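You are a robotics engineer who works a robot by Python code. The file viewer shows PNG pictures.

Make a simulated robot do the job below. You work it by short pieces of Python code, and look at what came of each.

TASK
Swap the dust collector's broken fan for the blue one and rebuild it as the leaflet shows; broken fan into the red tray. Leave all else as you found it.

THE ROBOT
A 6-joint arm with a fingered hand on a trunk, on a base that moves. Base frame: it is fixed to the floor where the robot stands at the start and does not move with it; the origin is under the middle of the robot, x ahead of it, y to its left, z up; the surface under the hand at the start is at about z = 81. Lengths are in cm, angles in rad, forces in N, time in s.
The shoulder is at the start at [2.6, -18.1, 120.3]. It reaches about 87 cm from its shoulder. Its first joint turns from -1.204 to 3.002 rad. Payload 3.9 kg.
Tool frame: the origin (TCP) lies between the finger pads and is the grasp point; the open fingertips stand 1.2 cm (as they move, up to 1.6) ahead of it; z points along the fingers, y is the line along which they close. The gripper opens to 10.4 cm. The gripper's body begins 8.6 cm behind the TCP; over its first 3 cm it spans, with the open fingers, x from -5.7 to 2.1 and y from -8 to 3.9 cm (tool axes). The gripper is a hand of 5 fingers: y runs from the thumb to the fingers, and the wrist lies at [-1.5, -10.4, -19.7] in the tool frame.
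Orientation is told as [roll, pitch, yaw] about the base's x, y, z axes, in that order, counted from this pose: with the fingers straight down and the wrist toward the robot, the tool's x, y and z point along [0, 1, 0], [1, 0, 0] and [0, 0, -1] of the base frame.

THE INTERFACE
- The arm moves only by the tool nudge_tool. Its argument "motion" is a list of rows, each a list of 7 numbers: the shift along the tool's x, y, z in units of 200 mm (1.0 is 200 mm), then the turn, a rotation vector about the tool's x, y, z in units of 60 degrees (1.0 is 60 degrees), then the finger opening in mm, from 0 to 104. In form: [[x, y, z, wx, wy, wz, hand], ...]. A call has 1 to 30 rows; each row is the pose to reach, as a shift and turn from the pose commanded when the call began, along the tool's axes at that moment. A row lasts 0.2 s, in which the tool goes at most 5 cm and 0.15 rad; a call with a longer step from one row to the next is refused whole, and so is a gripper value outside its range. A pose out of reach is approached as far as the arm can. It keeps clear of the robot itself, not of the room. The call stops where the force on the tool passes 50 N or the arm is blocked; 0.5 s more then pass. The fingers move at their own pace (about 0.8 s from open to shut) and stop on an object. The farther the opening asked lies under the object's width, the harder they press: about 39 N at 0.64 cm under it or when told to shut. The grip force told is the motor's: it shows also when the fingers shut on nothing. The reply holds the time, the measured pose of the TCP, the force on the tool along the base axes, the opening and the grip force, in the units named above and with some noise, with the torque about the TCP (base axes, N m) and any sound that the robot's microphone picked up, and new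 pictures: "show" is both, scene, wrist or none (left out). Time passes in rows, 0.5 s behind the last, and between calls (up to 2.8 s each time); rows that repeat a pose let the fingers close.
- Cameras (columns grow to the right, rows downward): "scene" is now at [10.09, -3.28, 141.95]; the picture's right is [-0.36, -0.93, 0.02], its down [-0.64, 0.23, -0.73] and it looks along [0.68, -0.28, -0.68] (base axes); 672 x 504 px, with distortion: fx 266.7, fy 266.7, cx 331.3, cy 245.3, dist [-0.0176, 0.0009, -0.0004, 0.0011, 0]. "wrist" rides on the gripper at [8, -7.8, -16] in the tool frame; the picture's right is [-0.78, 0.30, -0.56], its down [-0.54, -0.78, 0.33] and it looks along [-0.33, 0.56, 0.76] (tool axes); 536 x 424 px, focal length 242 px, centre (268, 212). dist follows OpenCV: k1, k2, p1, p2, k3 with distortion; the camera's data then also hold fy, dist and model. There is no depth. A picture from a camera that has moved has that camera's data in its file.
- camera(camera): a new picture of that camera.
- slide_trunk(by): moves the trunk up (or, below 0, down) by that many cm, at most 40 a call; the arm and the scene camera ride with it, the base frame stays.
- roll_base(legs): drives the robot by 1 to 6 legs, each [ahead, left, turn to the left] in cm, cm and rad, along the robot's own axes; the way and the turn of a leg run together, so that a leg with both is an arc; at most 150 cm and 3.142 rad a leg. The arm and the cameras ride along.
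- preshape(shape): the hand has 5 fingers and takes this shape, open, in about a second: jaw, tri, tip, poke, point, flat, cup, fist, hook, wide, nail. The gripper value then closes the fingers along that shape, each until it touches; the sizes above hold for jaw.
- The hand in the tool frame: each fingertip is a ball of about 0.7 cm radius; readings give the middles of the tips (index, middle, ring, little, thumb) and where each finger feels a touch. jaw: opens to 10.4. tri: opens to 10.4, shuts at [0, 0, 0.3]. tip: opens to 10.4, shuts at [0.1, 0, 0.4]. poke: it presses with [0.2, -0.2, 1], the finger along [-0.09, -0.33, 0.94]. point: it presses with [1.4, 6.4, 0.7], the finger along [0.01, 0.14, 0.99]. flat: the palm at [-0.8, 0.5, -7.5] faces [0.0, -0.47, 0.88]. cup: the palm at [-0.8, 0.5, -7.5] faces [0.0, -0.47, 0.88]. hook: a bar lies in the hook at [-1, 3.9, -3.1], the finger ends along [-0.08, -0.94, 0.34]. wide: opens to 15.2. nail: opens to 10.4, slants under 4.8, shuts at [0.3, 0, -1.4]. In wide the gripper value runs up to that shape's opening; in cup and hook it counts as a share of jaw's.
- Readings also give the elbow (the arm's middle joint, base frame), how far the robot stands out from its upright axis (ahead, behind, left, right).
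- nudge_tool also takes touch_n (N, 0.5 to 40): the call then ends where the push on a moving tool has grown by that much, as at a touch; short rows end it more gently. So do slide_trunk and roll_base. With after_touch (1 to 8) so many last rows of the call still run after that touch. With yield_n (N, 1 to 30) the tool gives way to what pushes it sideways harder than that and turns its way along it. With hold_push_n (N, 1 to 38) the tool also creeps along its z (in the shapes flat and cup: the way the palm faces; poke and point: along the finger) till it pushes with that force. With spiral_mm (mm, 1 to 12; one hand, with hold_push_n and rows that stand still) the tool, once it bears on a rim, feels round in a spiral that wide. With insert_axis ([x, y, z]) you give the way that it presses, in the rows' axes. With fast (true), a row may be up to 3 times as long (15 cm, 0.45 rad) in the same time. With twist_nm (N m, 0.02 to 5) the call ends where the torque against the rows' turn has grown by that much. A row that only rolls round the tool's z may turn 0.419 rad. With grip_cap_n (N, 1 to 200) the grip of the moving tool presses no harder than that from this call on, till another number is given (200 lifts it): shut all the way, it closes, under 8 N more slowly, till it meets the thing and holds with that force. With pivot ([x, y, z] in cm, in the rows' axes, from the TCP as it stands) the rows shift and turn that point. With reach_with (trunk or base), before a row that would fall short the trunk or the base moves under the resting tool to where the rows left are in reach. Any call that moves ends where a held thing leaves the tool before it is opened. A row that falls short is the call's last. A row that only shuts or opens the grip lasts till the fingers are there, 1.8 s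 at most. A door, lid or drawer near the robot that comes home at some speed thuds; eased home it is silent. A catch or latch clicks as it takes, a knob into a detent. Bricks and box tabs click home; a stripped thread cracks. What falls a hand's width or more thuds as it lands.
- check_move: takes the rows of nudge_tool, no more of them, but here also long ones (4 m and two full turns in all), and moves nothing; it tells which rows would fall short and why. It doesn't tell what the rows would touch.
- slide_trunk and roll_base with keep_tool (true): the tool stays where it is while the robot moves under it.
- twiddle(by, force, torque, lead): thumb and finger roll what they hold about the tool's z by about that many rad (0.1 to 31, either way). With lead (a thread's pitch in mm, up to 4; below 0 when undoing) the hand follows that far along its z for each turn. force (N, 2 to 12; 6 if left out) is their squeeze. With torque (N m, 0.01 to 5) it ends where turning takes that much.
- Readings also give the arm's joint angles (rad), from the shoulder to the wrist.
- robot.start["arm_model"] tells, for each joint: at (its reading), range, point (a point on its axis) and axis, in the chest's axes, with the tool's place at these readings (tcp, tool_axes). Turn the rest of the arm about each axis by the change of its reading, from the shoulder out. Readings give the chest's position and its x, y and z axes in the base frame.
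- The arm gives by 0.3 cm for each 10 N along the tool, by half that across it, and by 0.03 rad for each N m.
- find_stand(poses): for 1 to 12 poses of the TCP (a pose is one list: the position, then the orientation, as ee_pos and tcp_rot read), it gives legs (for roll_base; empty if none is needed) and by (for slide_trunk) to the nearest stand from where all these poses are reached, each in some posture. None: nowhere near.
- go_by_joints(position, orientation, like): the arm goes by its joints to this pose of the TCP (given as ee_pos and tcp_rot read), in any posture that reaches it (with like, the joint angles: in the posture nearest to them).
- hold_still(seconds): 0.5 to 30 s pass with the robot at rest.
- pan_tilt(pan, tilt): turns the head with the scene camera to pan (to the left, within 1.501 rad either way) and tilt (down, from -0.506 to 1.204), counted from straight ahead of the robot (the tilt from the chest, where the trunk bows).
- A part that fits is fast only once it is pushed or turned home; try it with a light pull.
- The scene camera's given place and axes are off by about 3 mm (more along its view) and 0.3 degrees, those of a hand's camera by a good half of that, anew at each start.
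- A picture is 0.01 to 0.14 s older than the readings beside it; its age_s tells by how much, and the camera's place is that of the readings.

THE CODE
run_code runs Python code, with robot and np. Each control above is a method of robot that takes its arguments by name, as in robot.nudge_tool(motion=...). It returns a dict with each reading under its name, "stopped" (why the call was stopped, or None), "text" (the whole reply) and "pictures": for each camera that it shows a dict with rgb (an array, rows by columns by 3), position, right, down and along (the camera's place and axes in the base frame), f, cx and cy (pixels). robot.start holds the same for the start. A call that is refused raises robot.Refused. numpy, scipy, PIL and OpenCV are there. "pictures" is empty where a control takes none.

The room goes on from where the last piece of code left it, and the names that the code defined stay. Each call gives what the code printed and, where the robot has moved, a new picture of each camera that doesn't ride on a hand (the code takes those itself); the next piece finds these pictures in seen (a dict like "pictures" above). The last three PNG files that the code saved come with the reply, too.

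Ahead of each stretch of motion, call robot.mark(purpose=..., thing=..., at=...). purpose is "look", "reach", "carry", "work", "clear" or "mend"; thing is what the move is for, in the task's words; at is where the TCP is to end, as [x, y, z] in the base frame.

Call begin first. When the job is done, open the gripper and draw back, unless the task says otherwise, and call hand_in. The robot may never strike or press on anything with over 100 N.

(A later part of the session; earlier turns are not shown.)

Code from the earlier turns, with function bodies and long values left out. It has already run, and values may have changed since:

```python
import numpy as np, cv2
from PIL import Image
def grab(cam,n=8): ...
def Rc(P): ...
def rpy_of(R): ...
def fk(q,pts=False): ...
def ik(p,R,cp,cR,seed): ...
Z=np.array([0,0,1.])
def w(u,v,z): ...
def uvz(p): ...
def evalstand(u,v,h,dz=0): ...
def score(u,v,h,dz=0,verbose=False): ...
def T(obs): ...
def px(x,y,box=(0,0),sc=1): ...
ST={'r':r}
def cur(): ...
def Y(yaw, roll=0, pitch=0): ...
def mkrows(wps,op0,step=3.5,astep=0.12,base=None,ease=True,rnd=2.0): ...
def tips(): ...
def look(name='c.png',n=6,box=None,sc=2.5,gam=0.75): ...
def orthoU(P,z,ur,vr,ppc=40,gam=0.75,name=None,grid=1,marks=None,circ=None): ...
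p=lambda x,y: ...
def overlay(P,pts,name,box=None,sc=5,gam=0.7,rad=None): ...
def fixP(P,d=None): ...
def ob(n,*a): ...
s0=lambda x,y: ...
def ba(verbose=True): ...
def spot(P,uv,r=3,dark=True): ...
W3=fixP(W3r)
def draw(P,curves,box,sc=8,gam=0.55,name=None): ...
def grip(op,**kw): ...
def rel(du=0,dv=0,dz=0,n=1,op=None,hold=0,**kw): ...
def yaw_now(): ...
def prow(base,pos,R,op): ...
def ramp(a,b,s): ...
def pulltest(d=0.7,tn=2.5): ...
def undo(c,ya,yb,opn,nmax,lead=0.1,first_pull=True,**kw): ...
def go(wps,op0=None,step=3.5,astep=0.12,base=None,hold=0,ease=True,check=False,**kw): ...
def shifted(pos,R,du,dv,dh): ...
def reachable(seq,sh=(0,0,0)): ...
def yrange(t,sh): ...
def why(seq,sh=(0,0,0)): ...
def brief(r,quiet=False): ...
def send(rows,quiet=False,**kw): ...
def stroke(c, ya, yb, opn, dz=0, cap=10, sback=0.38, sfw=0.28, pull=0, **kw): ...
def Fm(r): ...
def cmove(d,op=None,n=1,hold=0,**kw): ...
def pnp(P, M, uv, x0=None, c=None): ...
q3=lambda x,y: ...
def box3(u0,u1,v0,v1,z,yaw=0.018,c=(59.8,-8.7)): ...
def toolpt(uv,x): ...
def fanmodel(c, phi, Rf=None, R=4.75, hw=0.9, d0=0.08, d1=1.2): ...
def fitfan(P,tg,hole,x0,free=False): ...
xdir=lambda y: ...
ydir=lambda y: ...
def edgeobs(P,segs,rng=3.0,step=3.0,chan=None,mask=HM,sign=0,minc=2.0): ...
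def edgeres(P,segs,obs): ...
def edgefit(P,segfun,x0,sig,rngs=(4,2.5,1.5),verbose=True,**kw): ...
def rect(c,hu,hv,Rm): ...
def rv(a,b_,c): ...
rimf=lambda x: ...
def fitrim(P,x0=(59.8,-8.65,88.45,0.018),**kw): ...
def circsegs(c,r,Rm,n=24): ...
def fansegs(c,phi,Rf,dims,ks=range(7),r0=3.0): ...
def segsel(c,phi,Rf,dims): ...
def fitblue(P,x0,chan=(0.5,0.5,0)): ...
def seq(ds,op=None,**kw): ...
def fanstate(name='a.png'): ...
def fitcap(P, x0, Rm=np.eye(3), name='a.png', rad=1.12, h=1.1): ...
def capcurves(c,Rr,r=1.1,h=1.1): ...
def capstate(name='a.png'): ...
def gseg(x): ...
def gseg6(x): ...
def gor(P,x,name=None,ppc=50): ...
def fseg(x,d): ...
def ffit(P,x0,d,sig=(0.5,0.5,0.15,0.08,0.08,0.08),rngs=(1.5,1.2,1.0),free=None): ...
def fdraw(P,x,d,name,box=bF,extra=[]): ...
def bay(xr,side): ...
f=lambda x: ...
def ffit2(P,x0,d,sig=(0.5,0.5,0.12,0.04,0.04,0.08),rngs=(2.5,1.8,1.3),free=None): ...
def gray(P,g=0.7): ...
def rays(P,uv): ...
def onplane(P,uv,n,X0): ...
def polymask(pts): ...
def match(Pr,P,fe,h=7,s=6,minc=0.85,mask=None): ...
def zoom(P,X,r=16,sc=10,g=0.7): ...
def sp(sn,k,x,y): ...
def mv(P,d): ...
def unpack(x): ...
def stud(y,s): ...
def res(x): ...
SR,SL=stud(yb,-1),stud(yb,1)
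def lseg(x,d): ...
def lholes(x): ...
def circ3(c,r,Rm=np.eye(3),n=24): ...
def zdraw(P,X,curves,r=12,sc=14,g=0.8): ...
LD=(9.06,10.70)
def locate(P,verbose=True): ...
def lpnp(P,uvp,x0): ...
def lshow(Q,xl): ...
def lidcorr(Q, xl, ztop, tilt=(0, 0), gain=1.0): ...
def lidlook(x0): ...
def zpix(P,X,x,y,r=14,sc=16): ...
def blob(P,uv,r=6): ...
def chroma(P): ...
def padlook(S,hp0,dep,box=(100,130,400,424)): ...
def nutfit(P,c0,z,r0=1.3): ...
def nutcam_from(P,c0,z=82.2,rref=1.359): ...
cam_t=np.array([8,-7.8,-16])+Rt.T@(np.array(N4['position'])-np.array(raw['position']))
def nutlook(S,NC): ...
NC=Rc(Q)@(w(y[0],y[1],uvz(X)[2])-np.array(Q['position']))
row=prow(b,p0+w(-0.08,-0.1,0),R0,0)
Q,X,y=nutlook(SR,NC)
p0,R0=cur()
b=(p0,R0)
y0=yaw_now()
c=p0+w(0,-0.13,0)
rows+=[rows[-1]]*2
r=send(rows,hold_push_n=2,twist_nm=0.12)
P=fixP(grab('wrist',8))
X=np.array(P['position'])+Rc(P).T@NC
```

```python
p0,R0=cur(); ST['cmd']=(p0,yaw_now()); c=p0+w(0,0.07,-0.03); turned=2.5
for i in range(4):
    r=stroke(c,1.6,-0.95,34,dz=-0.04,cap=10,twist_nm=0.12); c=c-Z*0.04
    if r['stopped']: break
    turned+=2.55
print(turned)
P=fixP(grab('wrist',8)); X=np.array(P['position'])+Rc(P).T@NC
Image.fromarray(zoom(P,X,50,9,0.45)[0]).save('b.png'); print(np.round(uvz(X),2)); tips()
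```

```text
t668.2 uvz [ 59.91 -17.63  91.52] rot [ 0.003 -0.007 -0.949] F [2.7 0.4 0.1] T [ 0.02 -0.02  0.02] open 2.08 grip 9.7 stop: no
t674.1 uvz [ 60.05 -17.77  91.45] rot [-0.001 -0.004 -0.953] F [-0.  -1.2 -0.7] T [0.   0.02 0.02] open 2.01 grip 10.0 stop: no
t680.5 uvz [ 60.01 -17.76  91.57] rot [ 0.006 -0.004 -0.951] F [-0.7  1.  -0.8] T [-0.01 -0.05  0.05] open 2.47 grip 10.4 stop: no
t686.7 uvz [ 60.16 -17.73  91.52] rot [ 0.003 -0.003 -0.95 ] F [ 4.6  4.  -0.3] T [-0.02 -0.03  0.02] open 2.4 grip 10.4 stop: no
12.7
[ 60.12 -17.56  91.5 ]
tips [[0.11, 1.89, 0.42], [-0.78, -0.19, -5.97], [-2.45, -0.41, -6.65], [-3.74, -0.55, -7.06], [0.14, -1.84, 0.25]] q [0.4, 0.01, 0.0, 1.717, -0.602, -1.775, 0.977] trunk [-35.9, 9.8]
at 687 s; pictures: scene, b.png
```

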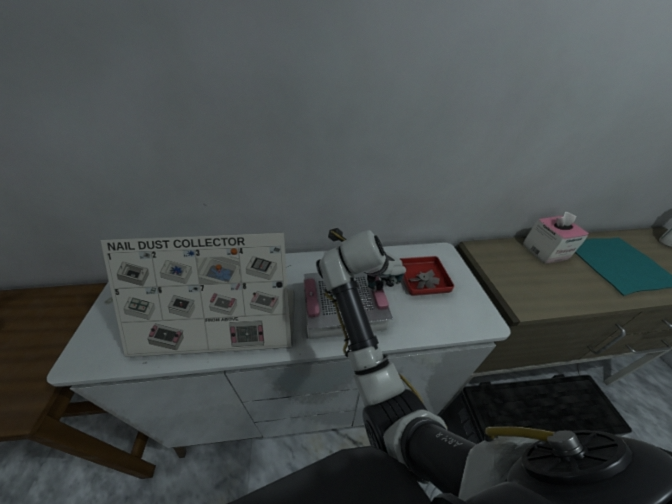

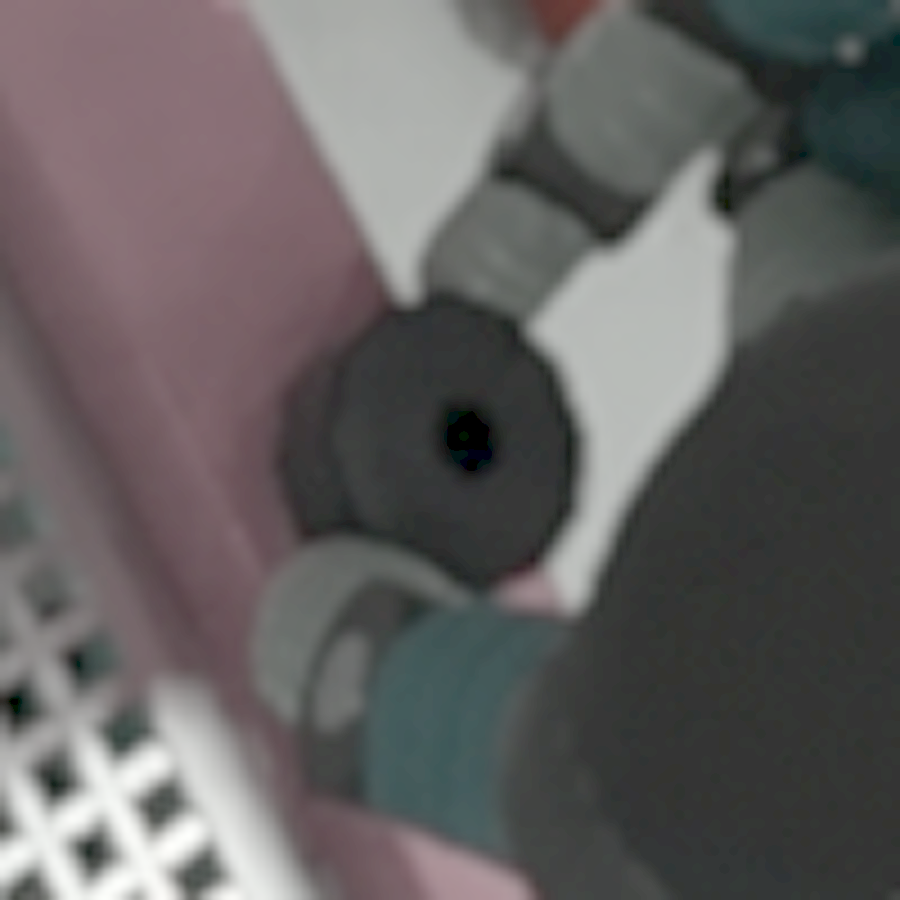

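```python
Q0=Q
def nutheight(Q,S,z0):
    s=uvz(S); z=z0
    for it in range(3):
        y=nutfit(Q,s[:2],z,1.35); cp=uvz(Q['position']); dh=s[:2]-cp[:2]; k=(dh@dh)/((y[:2]-cp[:2])@dh); z=cp[2]+(z-cp[2])*k
    print('nut top over stud top',round(z-s[2],3),'side',np.round(y[:2]-s[:2],2),'r',round(y[2],3)); return z
nutheight(Q0,SR,91.7)
def regrip(c,ya,opn,cap=10,sback=0.38):
    pc,y0=ST['cmd']; base=(pc,Y(y0)); rows=[prow(base,c,Y(y0),opn)]+[prow(base,c,Y(y),opn) for y in ramp(y0,ya,sback)]+[prow(base,c,Y(ya),0)]
    r=send(rows,quiet=True,grip_cap_n=cap); ST['cmd']=(c,ya); return r
def turn(c,yb,dz=0,sfw=0.28,**kw):
    pc,ya=ST['cmd']; base=(pc,Y(ya))
    rows=[prow(base,pc+(c-pc+Z*dz)*(y-ya)/(yb-ya),Y(y),0) for y in ramp(ya,yb,sfw)]
    r=send(rows,quiet=True,**kw); ST['cmd']=(c+Z*dz,yb); return r
c=c+w(0.06,0.05,0)
regrip(c,1.6,34)
P=fixP(grab('wrist',12)); Q=locate(P); nutheight(Q,SR,91.55)
Image.fromarray(zoom(Q,SR+Z*0.8,36,12,0.45)[0]).save('b.png')
```

```text
n 25 med 0.11 n 25 med 0.11 n 25 med 0.11 nut top over stud top 0.894 side [ 0.02 -0.02] r 1.35
t691.3 uvz [ 60.09 -17.69  91.55] rot [-0.002  0.001  1.598] F [ 1.5  1.  -0.1] T [-0.03 -0.   -0.01] open 2.5 grip 6.0 stop: no
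loc n [45  2 30] d [-0.031  0.098 -0.042] [ 0.003  0.003 -0.002] med 0.05 sd [0.031 0.033 0.017]
n 27 med 0.16 n 27 med 0.16 n 27 med 0.16 nut top over stud top 0.65 side [-0.  0.] r 1.394
at 691 s; pictures: scene, b.png
```

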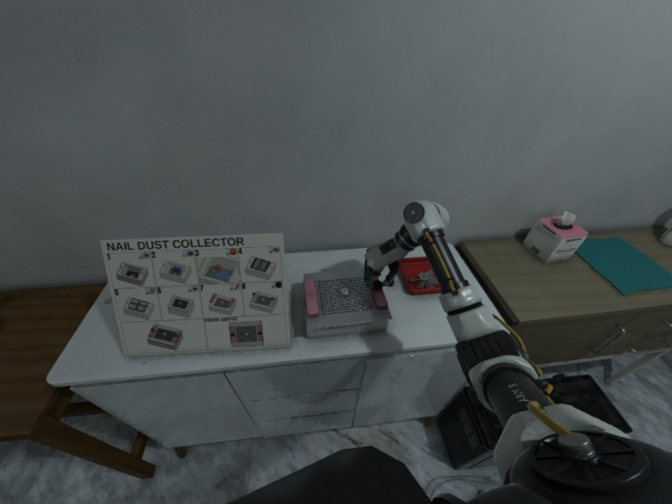

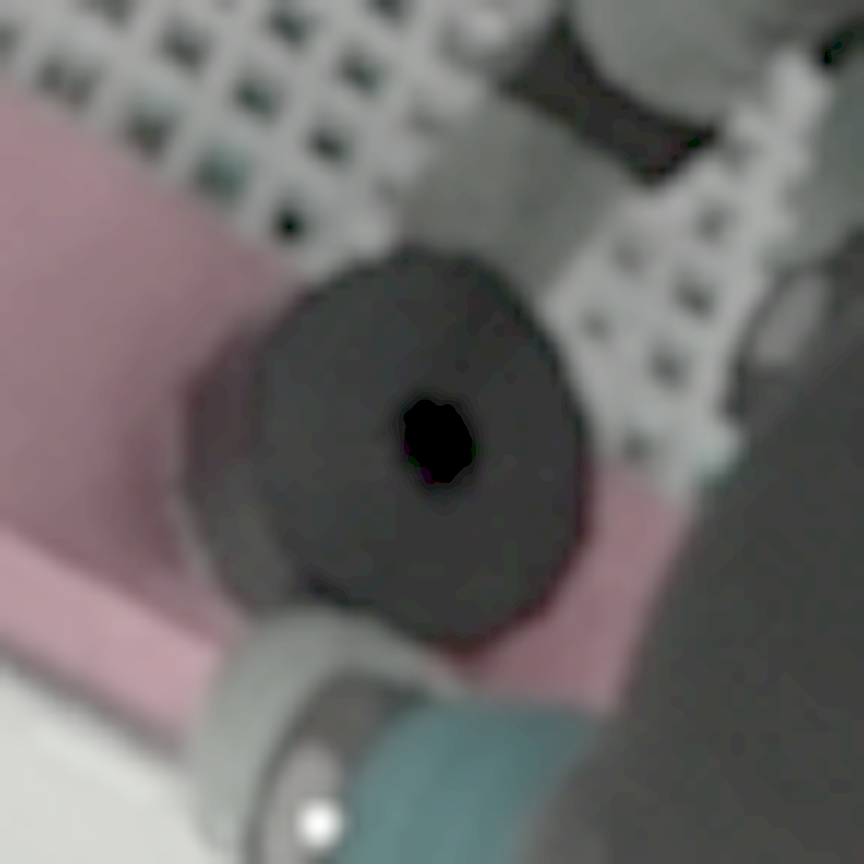

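```python
r=turn(c,-0.95,dz=-0.04,twist_nm=0.11); c=c-Z*0.04; turned+=2.55
for i in range(7):
    if r['stopped']: break
    F=np.array(r['wrist_force']); 
    r=stroke(c,1.6,-0.95,34,dz=-0.035,cap=10,sfw=0.28 if turned<21 else 0.2,twist_nm=0.11); c=c-Z*0.035
    turned+=1.6-yaw_now()
print(turned); print(r['text'])
P=fixP(look('c.png',sc=2,gam=0.55))
```

```text
t694.0 uvz [ 60.06 -17.82  91.55] rot [ 0.002 -0.001 -0.954] F [-0.9 -1.2  0. ] T [-0.01  0.04 -0.01] open 2.19 grip 4.7 stop: no
t700.3 uvz [ 59.97 -17.76  91.44] rot [ 0.002  0.    -0.955] F [-0.5 -1.   0. ] T [-0.03  0.01  0.05] open 2.2 grip 9.5 stop: no
t706.1 uvz [ 60.04 -17.76  91.37] rot [ 0.002 -0.005 -0.954] F [-0.6 -0.3  0.5] T [0.   0.02 0.06] open 2.27 grip 10.0 stop: no
t712.5 uvz [ 60.01 -17.74  91.4 ] rot [ 0.001 -0.005 -0.951] F [ 0.  -1.4  0.1] T [-0.01 -0.02  0.02] open 2.17 grip 10.2 stop: no
t719.4 uvz [ 59.94 -17.82  91.35] rot [ 0.004 -0.004 -0.955] F [ 1.4 -1.9 -1.1] T [-0.04 -0.02  0.03] open 2.43 grip 10.6 stop: no
t726.3 uvz [ 60.18 -17.55  91.18] rot [ 0.002 -0.003 -0.365] F [2.6 3.9 0. ] T [0.04 0.01 0.13] open 2.49 grip 10.3 stop: stopped in row 21: the torque grew by the amount asked; the 
27.430000000000003
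t: 726.3
ee_pos: [48.59, -39.6, 91.18]
tcp_rot: [0.002, -0.003, -0.765]
wrist_force: [3.9, 2.6, 0.0]
wrist_torque: [0.04, -0.01, 0.13]
opening: 2.49
grip_force: 10.3
shape: tip
fingertips: [[0.09, 1.66, 0.36], [-0.81, -0.32, -5.91], [-2.52, -0.44, -6.58], [-3.7, -0.64, -7.06], [0.02, -1.89, 0.2]]
touch: [[-0.02, 1.31, 0.29], -, -, -, [-0.01, -1.38, 0.13]]
joint angles: [0.284, 0.152, 0.0, 1.915, -0.209, -1.627, 0.545]
elbow: [14.89, -24.81, 94.61]
joints allow a turn about the tool's z of: [1.047, -2.094]
trunk travel left (down, up): [-35.9, 9.8]
robot x, y, heading: [5.95, -0.27, -0.152]
stands out: [52.6, 32.3, 28.4, 39.2]
chest position: [3.61, 0.08, 125.53]
chest axes: [[0.9883, -0.1501, -0.0278], [0.1502, 0.9887, 0.0025], [0.0271, -0.0066, 0.9996]]
head pan, tilt: [-0.372, 0.695]
stopped in row 21: the torque grew by the amount asked; the commanded pose is now the measured one
at 726 s; pictures: scene, c.png
```

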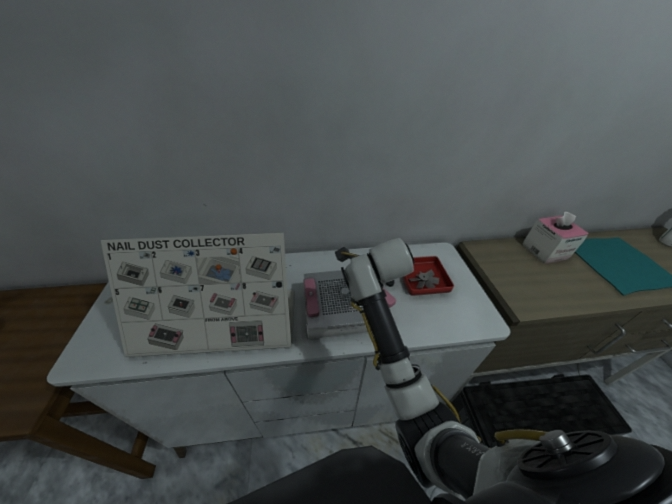

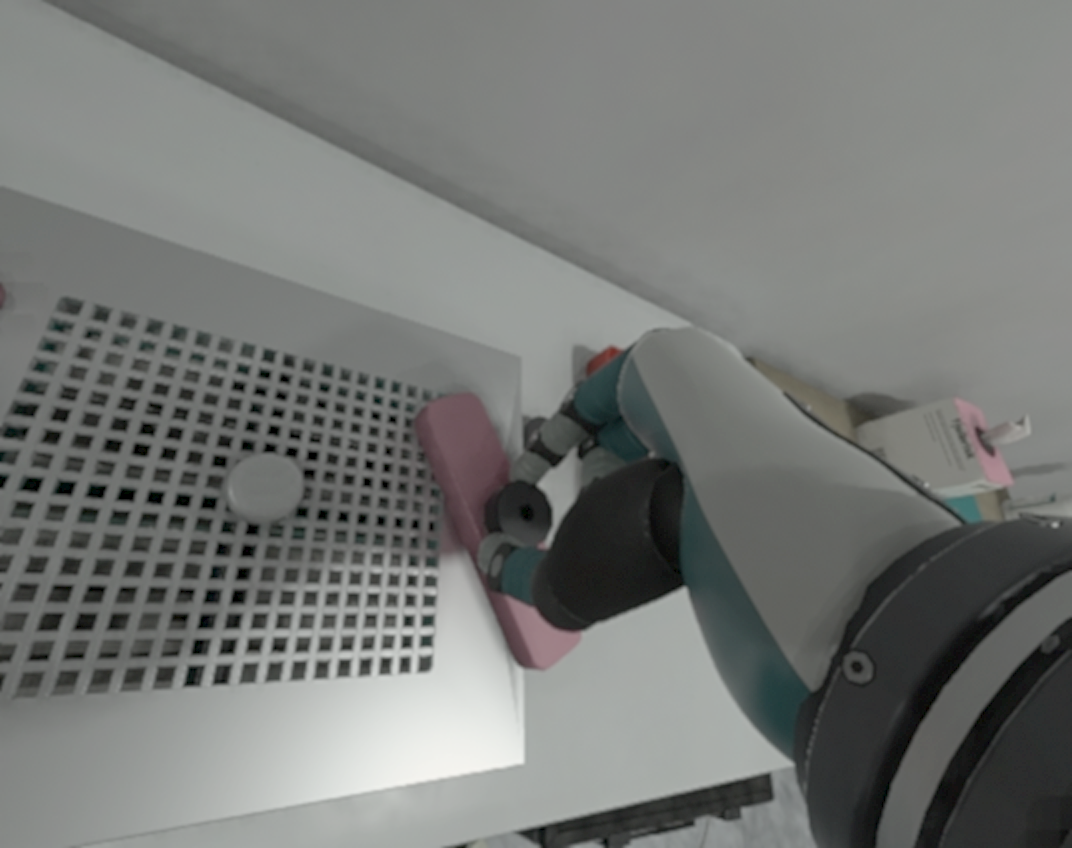

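```python
P=fixP(grab('wrist',10))
orthoU(P,89.9,(50,69),(-24,-10),50,0.6,'o.png')
print(nutheight(P,SR,91.2), uvz(P['position']))
p0,R0=cur()
for yw in (1.7,1.8,1.9,2.0):
    rows=mkrows([(p0+Z*1.5,Y(0.8),42),(w(63.6,-16.0,92.3),Y(yw),42),(w(63.6,-16.0,89.9),Y(yw),42)],42,3,0.14,None,True)
    print(yw,robot.check_move(motion=rows)['text'].split('\n')[0][:200])
```

```text
n 24 med 0.19 n 26 med 0.15 n 25 med 0.16 nut top over stud top 0.748 side [-0.04 -0.02] r 1.342
91.52364186568448 [ 55.457  -7.587 107.391]
1.7 every row is in reach
1.8 every row is in reach
1.9 would fall short: row 18 (row 18: joint 5 at its end (1 is at the shoulder); short by 0.6 cm and 0.035 rad; another posture of the arm reaches the last pose; with reach_with the robot looks for a plac
2.0 would fall short: row 18, 19, 20 (row 18: joint 5 at its end (1 is at the shoulder); short by 0.4 cm and 0.14 rad; another posture of the arm reaches the last pose; with reach_with the robot looks for
at 726 s; pictures: scene, o.png
```

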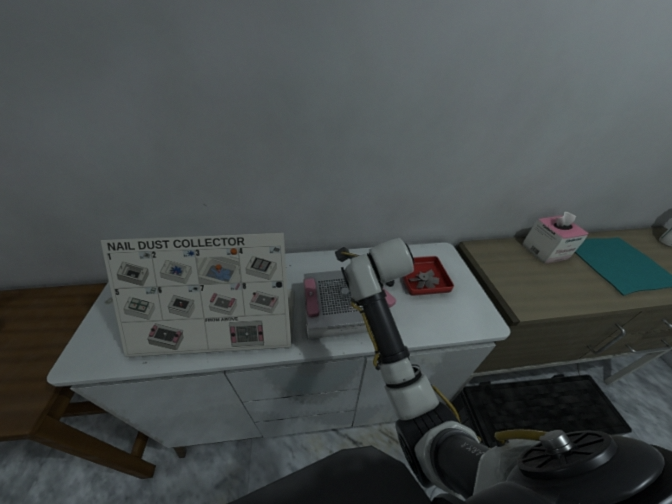

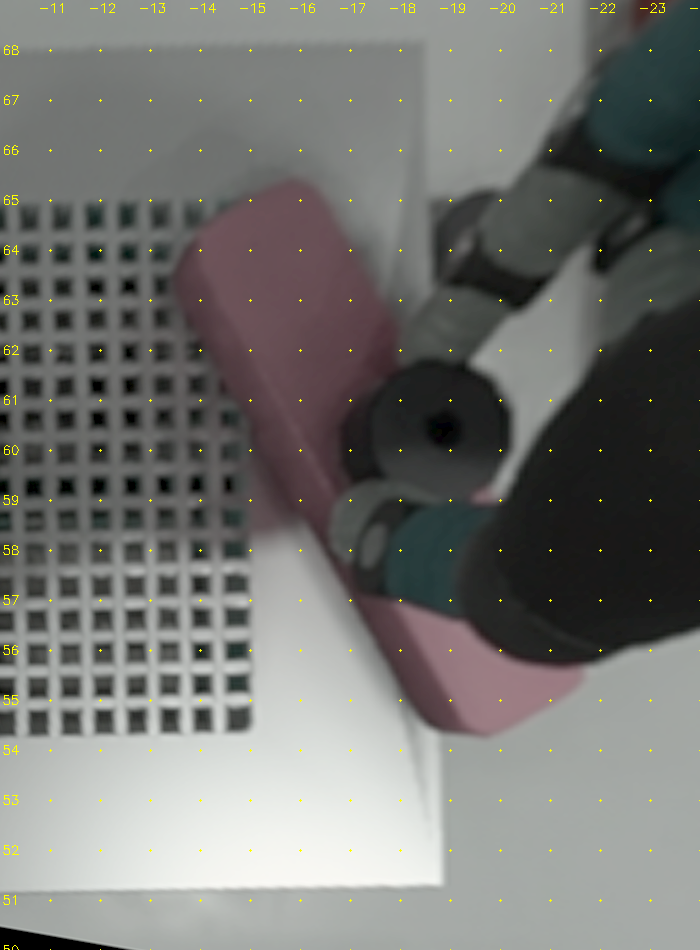

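```python
pics={k:v for k,v in globals().items() if isinstance(v,dict) and 'rgb' in v and 'dist' not in v}
for k,v in pics.items():
    al=uvz(v['along']); print(k,np.round(uvz(v['position']),1),round(float(np.arctan2(al[1],al[0])-0.532+0.0),2),end=' | ')
```

```text
W [ 49.8  15.  129.3] -0.67 | P [ 55.5  -7.6 107.4] -1.44 | W0 [ 49.8  15.  129.3] -0.67 | W1 [ 56.8   9.8 134.2] -0.82 | W2 [ 50.  -12.1 112.2] -0.82 | W3 [ 50.2 -12.2 107.2] -0.83 | W4 [ 50.3 -23.9 107.6] 0.3 | W3r [ 50.2 -11.9 107.1] -0.82 | W4r [ 50.1 -23.7 107.5] 0.3 | W5 [ 50.6 -23.8 108. ] 0.28 | W6 [ 50.4 -23.7 107.3] 0.28 | W7 [ 50.4 -23.7 107.3] 0.28 | W8 [ 52.7 -25.6 108.2] 0.53 | W9 [ 58.8 -18.   99.2] -0.88 | W10 [ 58.8 -18.1  98.1] -0.88 | W11 [ 49.2   3.5 110.4] -0.58 | W9f [ 58.8 -18.3  99.3] -0.88 | W11f [ 49.2   3.2 110.5] -0.58 | Wa [ 53.9  -8.9 107.4] 0.71 | Wb [ 53.9  -8.8 107.6] 0.71 | Wc [ 54.1  -8.8 108.2] 0.71 | Wd [ 52.4  -7.6 109.5] 0.54 | W12 [ 52.7 -18.4  98.6] -0.83 | W13 [ 51.9 -25.6 109.6] 0.48 | W12f [ 52.6 -18.8  98.7] -0.83 | Wp0 [ 52.5 -25.8 106.2] 0.52 | Wp1 [ 52.5 -25.7 109.1] 0.52 | Wp2 [ 45.5 -39.1  98.7] 0.49 | W14 [ 52.3  -7.5 108.7] 0.51 | Wq0 [ 51.9  -7.5 106.1] 0.51 | Wq1 [ 51.9  -7.4 109.1] 0.51 | Wq2 [ 45.4 -33.6  98.6] 0.5 | W15 [ 51.5 -15.7 109.6] 0.37 | Wl0 [ 51.1 -15.7 105.8] 0.37 | Wl1 [ 51.3 -15.7 109.5] 0.37 | Wl2 [ 51.2 -15.7 110.9] 0.36 | Wl3 [ 44.  -49.5 101.1] 0.23 | Wl4 [ 43.9 -49.6 100. ] 0.23 | W16 [ 44.9 -44.2 107.2] 0.32 | W17 [ 52.   -4.8 107.9] -1.06 | Wf0 [ 51.8  -4.6 104.1] -1.05 | Wf1 [ 51.8  -4.6 107.9] -1.06 | Wf2 [ 69. -18. 100.] -1.08 | Wf3 [ 69.2 -18.1  99.2] -1.08 | W18 [ 51.8   2.5 106.5] -1.06 | Wg0 [ 51.8   1.9 104.1] -1.06 | Wg1 [ 51.7   1.9 107.9] -1.06 | Wg2 [ 69.2 -11.7 100.6] -1.07 | Wg3 [ 69.2 -11.6  99.3] -1.07 | W19 [ 52.3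 -16.7 106.5] 0.52 | Wh0 [ 52.3 -16.7 103.8] 0.51 | Wh1 [ 52.3 -16.8 108. ] 0.51 | Wh2 [ 44.5 -35.4 101.4] 0.4 | Wh3 [ 44.5 -35.3 100.7] 0.4 | W20 [ 48.9  -6.8 108.5] -0.47 | Wc0 [ 49.1  -6.9 102.6] -0.48 | Wc1 [ 49.   -6.7 101.2] -0.47 | Wc2 [ 49.3  -6.8 102.8] -0.48 | Wc3 [63.1  0.2 99.3] -0.48 | Wc4 [63.   0.2 98.2] -0.48 | W21 [ 48.7  -6.9 105. ] -0.47 | W22 [ 50.9 -15.3 101.9] 0.34 | Wn0 [ 51.2 -15.2 101. ] 0.34 | Wn1 [ 51.  -15.3 100.6] 0.33 | Wn2 [ 51.  -15.3 100.6] 0.33 | Wn3 [ 51.  -15.3 101.4] 0.33 | Wn4 [ 49.6 -11.2 101.6] -0.14 | Wn5 [ 48.9 -10.1  99.8] -0.23 | Wn6 [ 48.8 -10.3 103. ] -0.23 | Wn7 [ 58.1 -34.  103.8] -0.57 | Wn8 [ 58.  -34.2  99.2] -0.57 | Wb0 [ 68.2  -6.4 101.3] -0.69 | Wb1 [68.4 -6.2 98.2] -0.69 | Wb2 [68.2 -6.3 98.4] -0.69 | Wb3 [ 68.   -6.2 101.2] -0.69 | Wb4 [ 49.5  -9.6 105. ] -0.27 | Wb5 [ 50.8  -9.5 103.3] -0.24 | Wb6 [ 50.7  -9.6 103.2] -0.24 | Wb7 [ 50.7  -9.5 100.7] -0.24 | Wb8 [ 50.7  -9.4 103.3] -0.24 | Wc5 [ 63.4   0.2 100.4] -0.48 | Wc6 [62.8  0.2 98.3] -0.48 | Wc7 [ 48.9  -6.7 104.1] -0.47 | Wc8 [ 49.   -7.  102.4] -0.47 | Wc9 [ 48.9  -6.8 101.4] -0.47 | Wc10 [ 48.8  -6.7 101.2] -0.48 | Wc11 [ 48.7  -6.9 101.6] -0.47 | Wc12 [ 48.9  -6.7 103. ] -0.47 | Wc13 [ 49.   -6.9 102.6] -0.47 | Wc14 [ 49.   -6.7 101.3] -0.48 | G1 [ 45.1 -35.8 107.6] 0.47 | G2 [ 44.9 -35.2 100.9] 0.41 | G3 [ 44.9 -35.2 100.7] 0.41 | G4 [ 51.8 -16.4 107.3] 0.47 | G5 [ 51.7 -15.9 106.4] 0.44 | G6 [ 51.6 -16.  103.5] 0.44 | F1 [ 69.1 -11.6 103.8] -1.08 | F2 [ 69.3 -10.9  99.2] -1.1 | F3 [ 69.4 -10.9  99.3] -1.1 | F4 [ 52.1   2.2 107. ] -1.07 | P_ [ 52.1 -19.3  98.2] -0.77 | F5 [ 51.5   2.2 106.7] -1.05 | F6 [ 51.7   2.3 103.9] -1.05 | F7 [ 69.4 -18.5 101.8] -1.09 | F8 [ 69.1 -18.4  99.3] -1.09 | F9 [ 51.9  -4.8 107. ] -1.04 | F10 [ 51.9  -4.3 106.3] -1.1 | F11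 [ 52.   -3.8 103.7] -1.13 | L1 [ 44.  -51.7 103.4] 0.37 | L2 [ 43.9 -52.   98.9] 0.38 | L3 [ 43.8 -51.8  98.8] 0.38 | L4 [ 51.3 -15.5 109.2] 0.37 | Q [ 52.6 -25.8 107.4] 0.52 | P1 [ 45.3 -39.2 102. ] 0.49 | P2 [ 45.9 -39.1  98.6] 0.5 | Wp [ 52.5 -25.8 106.2] 0.52 | P3 [ 45.6 -34.7 101.9] 0.48 | P4 [ 45.7 -33.5  98.7] 0.48 | N1 [ 52.7 -18.5 104.6] -0.88 | N2 [ 52.5 -19.9 100. ] -0.78 | N3 [ 51.9 -19.5  98.3] -0.77 | N4 [ 52.1 -19.3  98.2] -0.77 | raw [ 52.2 -19.   98.1] -0.77 | Q0 [ 52.6 -26.  107.7] 0.54 |
at 726 s; pictures: none, as the robot has not moved
```

```python
ims=[]
for k in ('W2','W3','W4','W6'):
    P_=fixP(pics[k]); ims.append(orthoU(P_,90.0,(53,67),(-22,-13),36,0.55))
Image.fromarray(np.hstack(ims)).save('a.png')
# locate the new picture on the grille
xl=np.array([59.80,-8.62,88.4,0,0,0.019])
def gridsegs(x): return rect(w(*x[:3]),5.68,6.68,rv(*x[3:6]))
xx=edgefit(P,lambda x:lseg(x,LD),xl,[.3,.3,.3,.005,.005,.005],rngs=(5,3,1.5),minc=0.8); print(np.round(xx-xl,3))
draw(P,[np.array([s[0] for s in lseg(xx,LD)]),np.array([s[0] for s in gridsegs(xx)])],(0,80,330,424),3,0.6,'b.png')
Image.fromarray(np.hstack([zoom(P,SR+Z*0.3,36,12,0.45)[0],zoom(fixP(W3),SR+Z*0.3,36,12,0.45)[0]])).save('c.png')
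```

```text
n 237 med 0.08 [ 0.112 -0.129  0.187 -0.007  0.007 -0.003]
at 726 s; pictures: a.png, b.png, c.png
```

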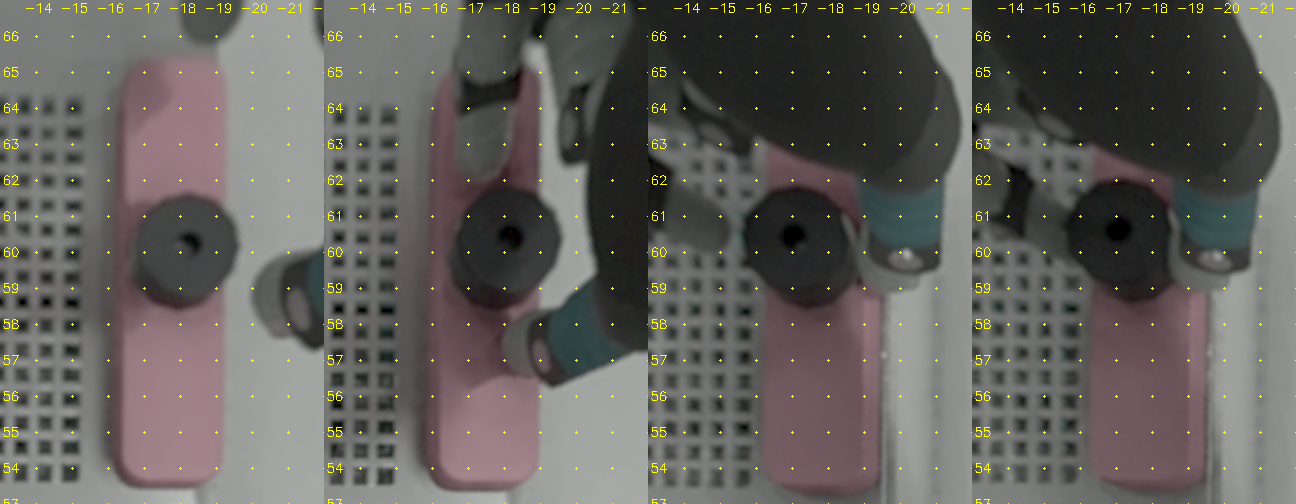

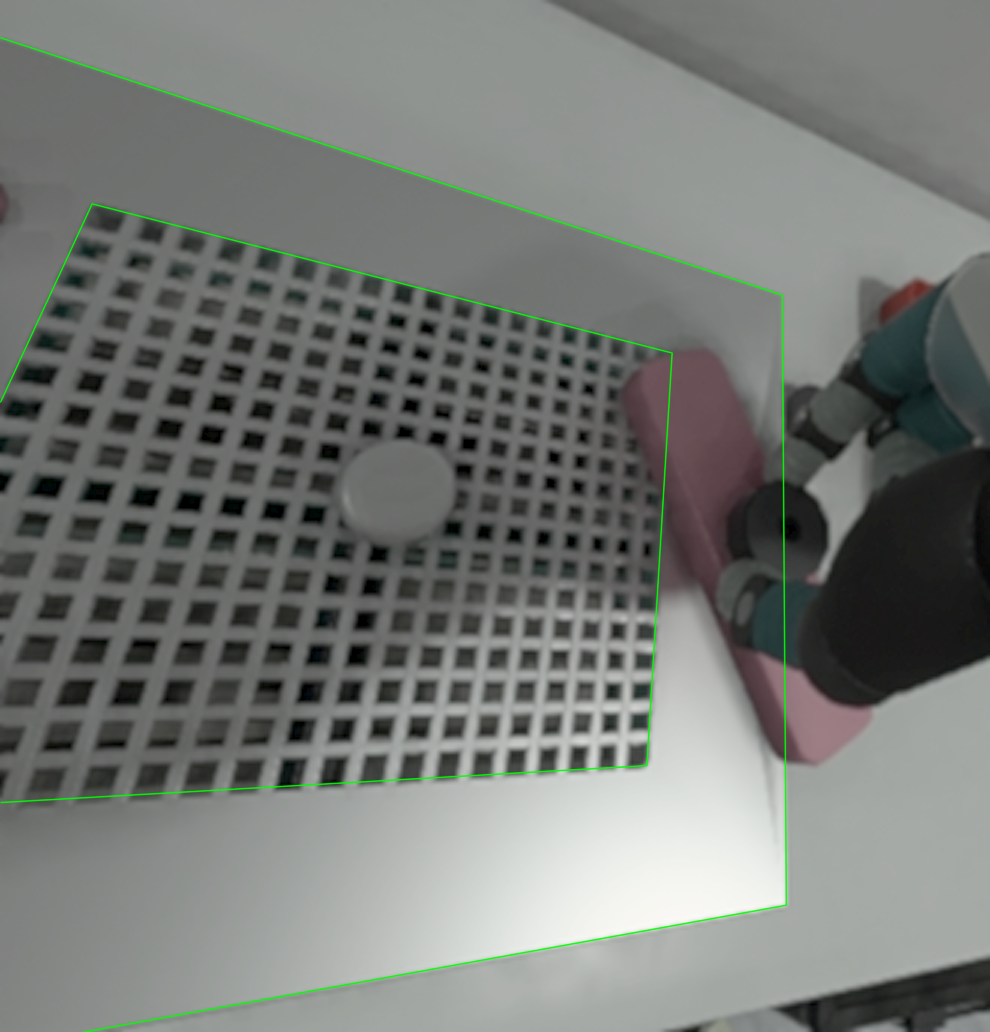

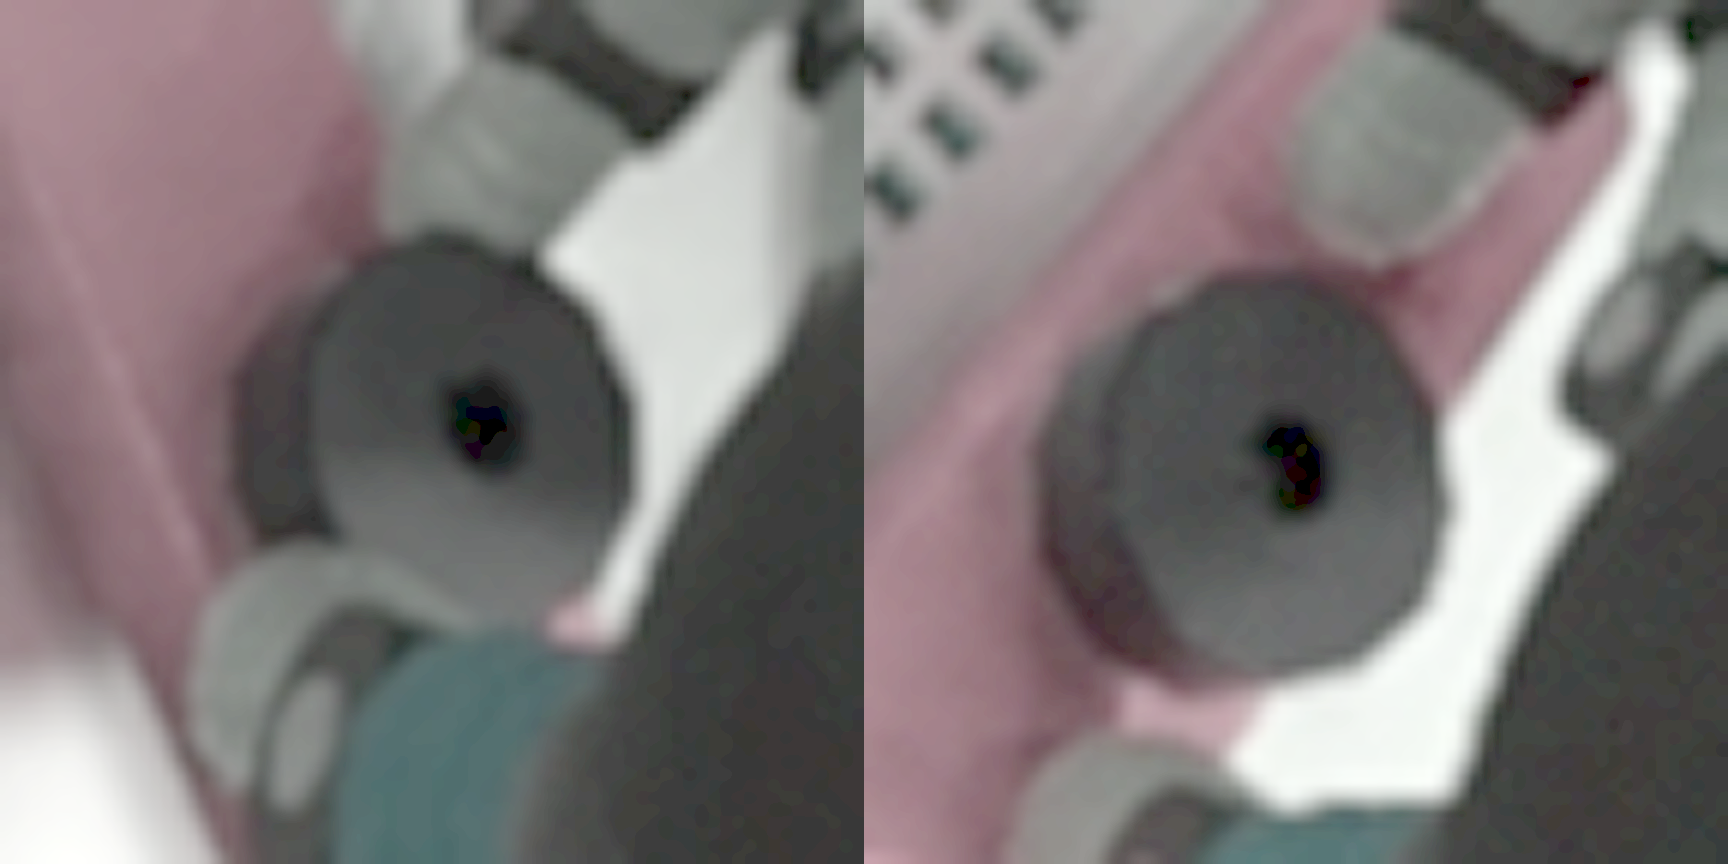

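```python
robot.mark(purpose='mend',thing='right pad',at=list(w(63.45,-15.75,89.95)))
p0,R0=cur(); b=(p0,R0); y0=yaw_now(); cN=p0+w(-0.05,-0.08,0.0)
rows=[prow(b,p0+w(0.02,0.04,0.03),Y(y),0) for y in ramp(y0,0.7,0.22)]
rows+=[prow(b,p0+w(0.02,0.04,0.15),Y(0.7),42)]*2
send(rows)
a0=0.52; G=w(60.0+4*np.cos(a0),-17.75+4*np.sin(a0),0); g=uvz(G)
q=uvz(cur()[0])
go([(w(q[0],q[1],92.8),Y(0.95),42),(w(g[0]-0.5,g[1]-0.3,92.8),Y(1.7),44),(w(g[0],g[1],91.6),Y(1.78),44)],step=1.5,astep=0.14)
P=fixP(look('c.png',sc=2,gam=0.6))
orthoU(P,89.95,(50,69),(-24,-10),50,0.6,'o.png',marks=[uvz(cur()[0])[:2]])
```

```text
t728.6 uvz [ 60.21 -17.56  91.48] rot [-0.005 -0.004  0.703] F [-0.3  0.6  0.1] T [ 0.03  0.01 -0.02] open 4.41 grip 0.0 stop: no
t731.3 uvz [ 63.47 -15.69  91.5 ] rot [ 0.007 -0.002  1.781] F [ 0.8  0.4 -0.1] T [-0.01  0.01 -0.03] open 4.48 grip 0.0 stop: no
at 731 s; pictures: scene, c.png, o.png
```

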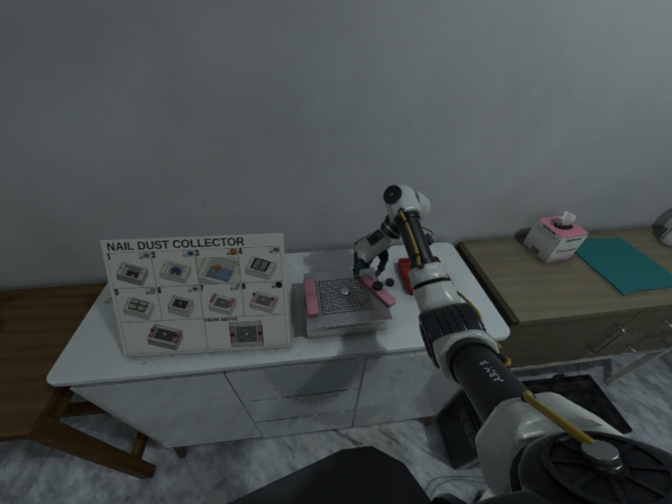

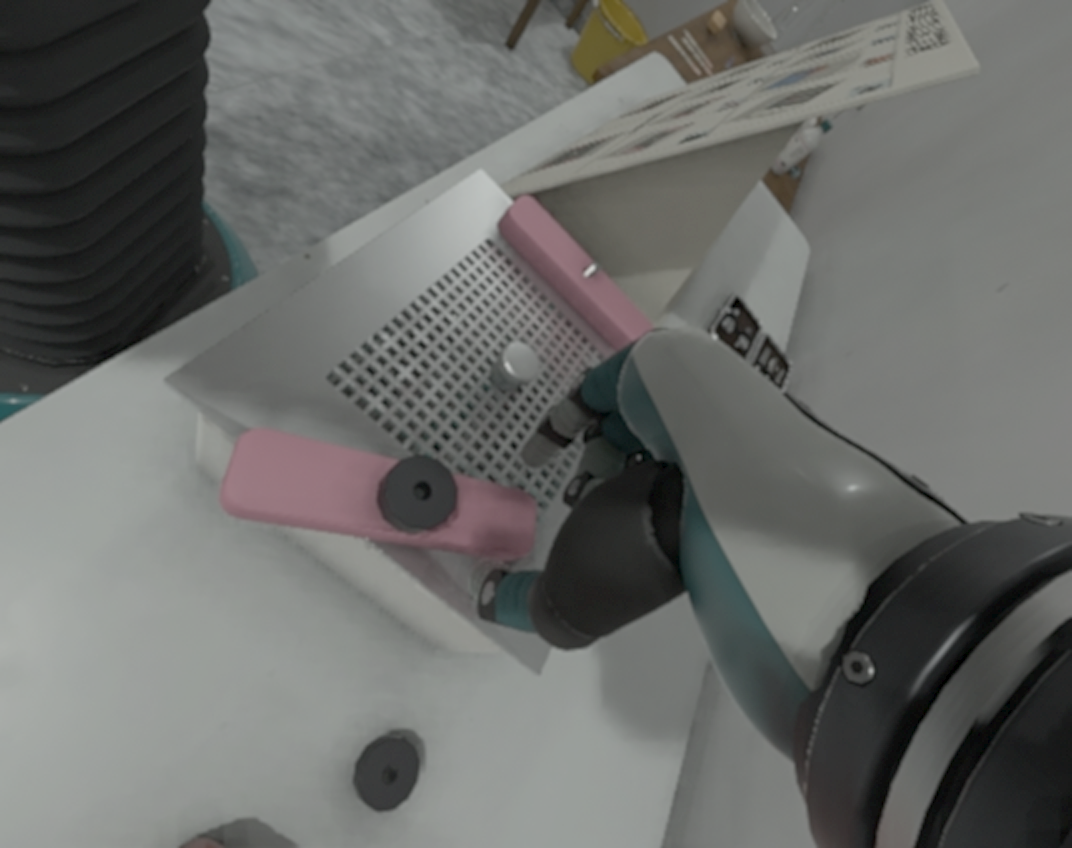

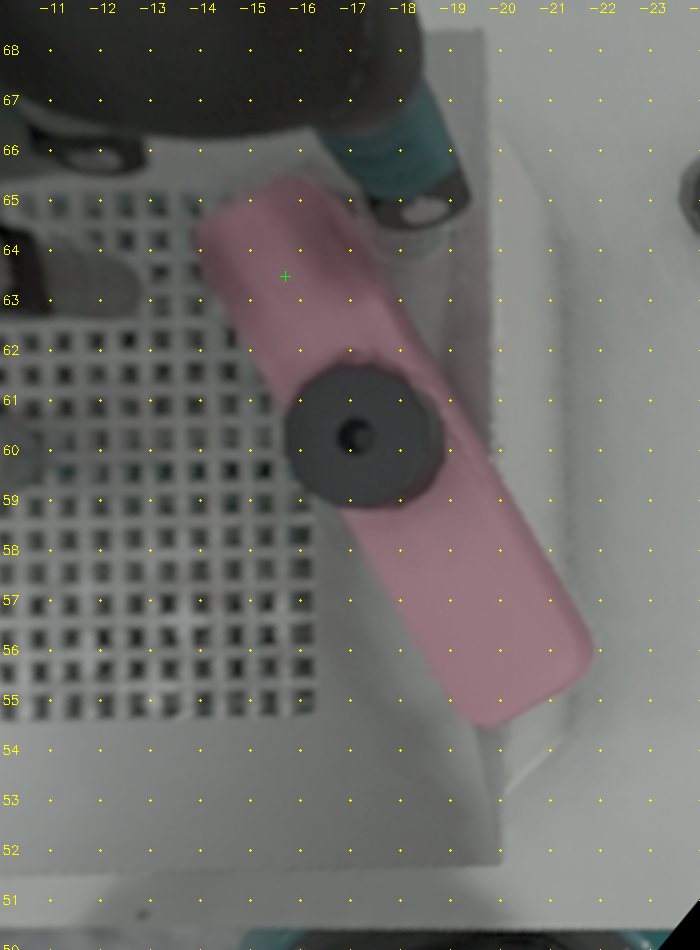

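```python
p0,R0=cur(); b=(p0,R0); c=p0-Z*1.5
r=send([prow(b,p0-Z*dz,R0,44) for dz in (0.5,1.0,1.35,1.5)],touch_n=3)
if not r['stopped']:
    b=(c,R0); S_=w(60.0,-17.75,0); S_[2]=c[2]
    rows=[prow(b,c,R0,0)]+[prow(b,S_+rv(0,0,-a)@(c-S_),rv(0,0,-a*0.6)@R0,0) for a in (0.03,0.09,0.17,0.25,0.33,0.40,0.46,0.49,0.5,0.5)]
    r=send(rows,grip_cap_n=6,touch_n=8); ST['c9']=(S_+rv(0,0,-0.5)@(c-S_),rv(0,0,-0.3)@R0)
P=fixP(look('c.png',sc=2,gam=0.6))
orthoU(P,89.95,(50,69),(-24,-10),50,0.6,'o.png',marks=[uvz(cur()[0])[:2]])
```

```text
t732.7 uvz [ 63.38 -15.61  90.05] rot [ 0.007 -0.001  1.779] F [0.3 0.4 0.3] T [-0.01 -0.02  0.02] open 4.48 grip 0.1 stop: no
t734.9 uvz [ 63.38 -15.91  89.99] rot [ 0.012 -0.01   1.711] F [-1.9  3.1  2.1] T [ 0.02 -0.    0.09] open 2.8 grip 6.4 stop: stopped in row 6: the force on the tool changed by as much a
   | touch: [[-0.16, 1.7, 0.39], -, -, -, [0.11, -1.44, 0.37]]
at 735 s; pictures: scene, c.png, o.png
```

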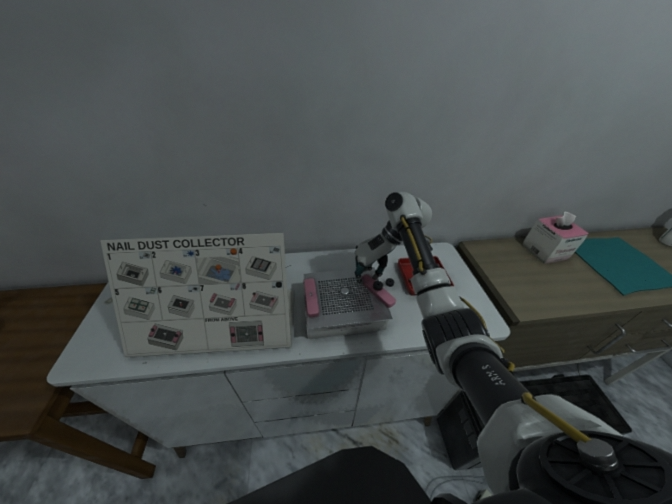

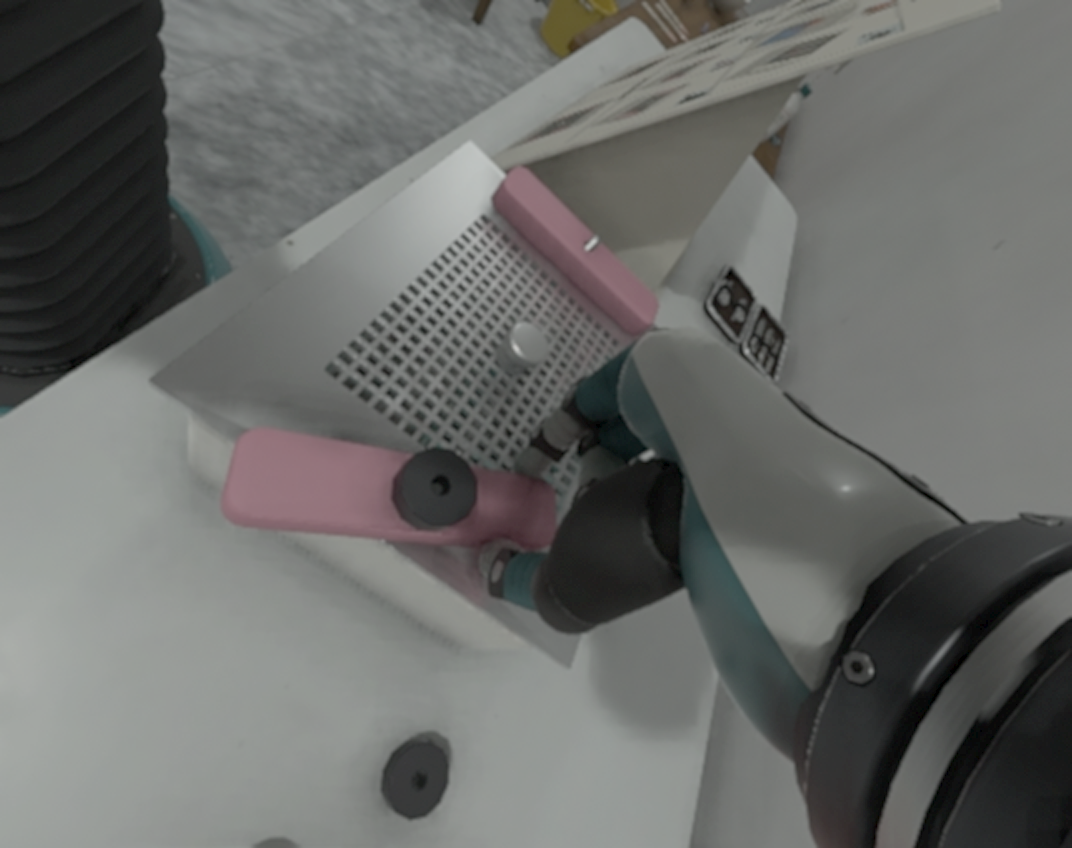

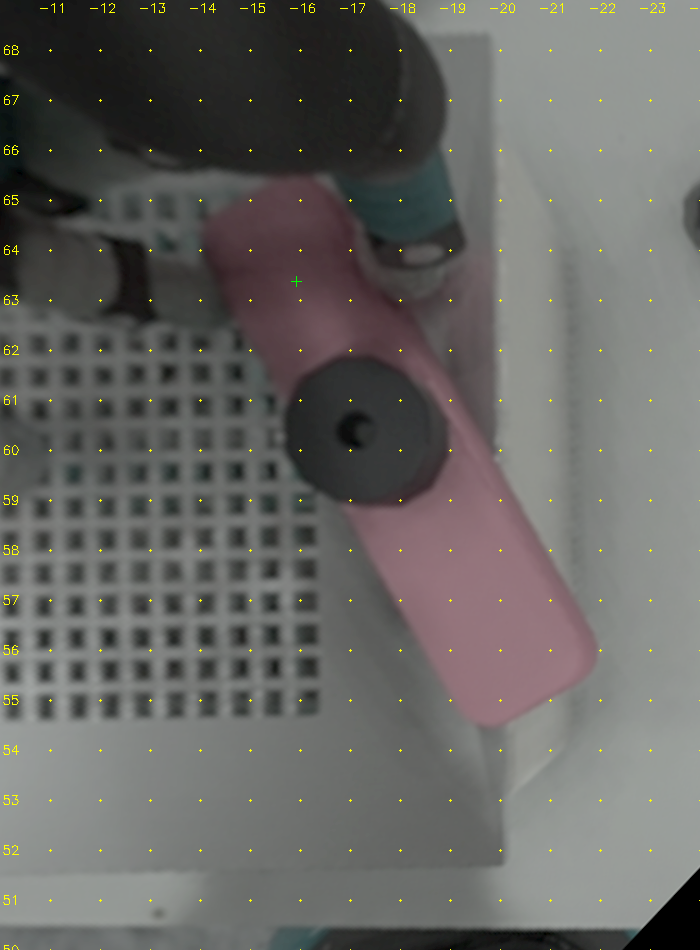

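```python
robot.mark(purpose='mend',thing='thumb nut',at=list(w(60.03,-17.72,91.45)))
p0,R0=cur(); q=uvz(p0)
go([(p0+w(-0.08,0.15,0.05),R0,44)],hold=1)
go([(w(q[0],q[1]+0.1,91.3),Y(1.65),44),(w(62,-16.7,92.9),Y(1.2),42),(w(60.05,-17.7,92.9),Y(0.0),38),(w(60.03,-17.72,92.2),Y(-0.9),36)],step=1.5,astep=0.145)
P=fixP(grab('wrist',8)); q=uvz(cur()[0])
y=nutfit(P,(60,-17.75),91.5,1.35); X=w(y[0],y[1],91.5); Rt=cur()[1]
print(np.round(y,2),'nut in tool',np.round(cam_t+Rt.T@(X-np.array(P['position'])),2))
Image.fromarray(zdraw(P,X,[circ3(X,y[2])],50,9,0.5)).save('b.png')
```

```text
t735.9 uvz [ 63.52 -15.83  90.04] rot [ 0.011 -0.007  1.706] F [-0.2  0.7 -0.3] T [ 0.01  0.03 -0.01] open 4.21 grip 0.1 stop: no
t740.5 uvz [ 59.97 -17.73  92.18] rot [-0.002  0.001 -0.905] F [-0.   0.6  0. ] T [0.02 0.01 0.03] open 3.64 grip 0.0 stop: no
n 24 med 0.08 [ 60.08 -17.8    1.33] nut in tool [0.02 0.09 0.6 ]
at 741 s; pictures: scene, b.png
```

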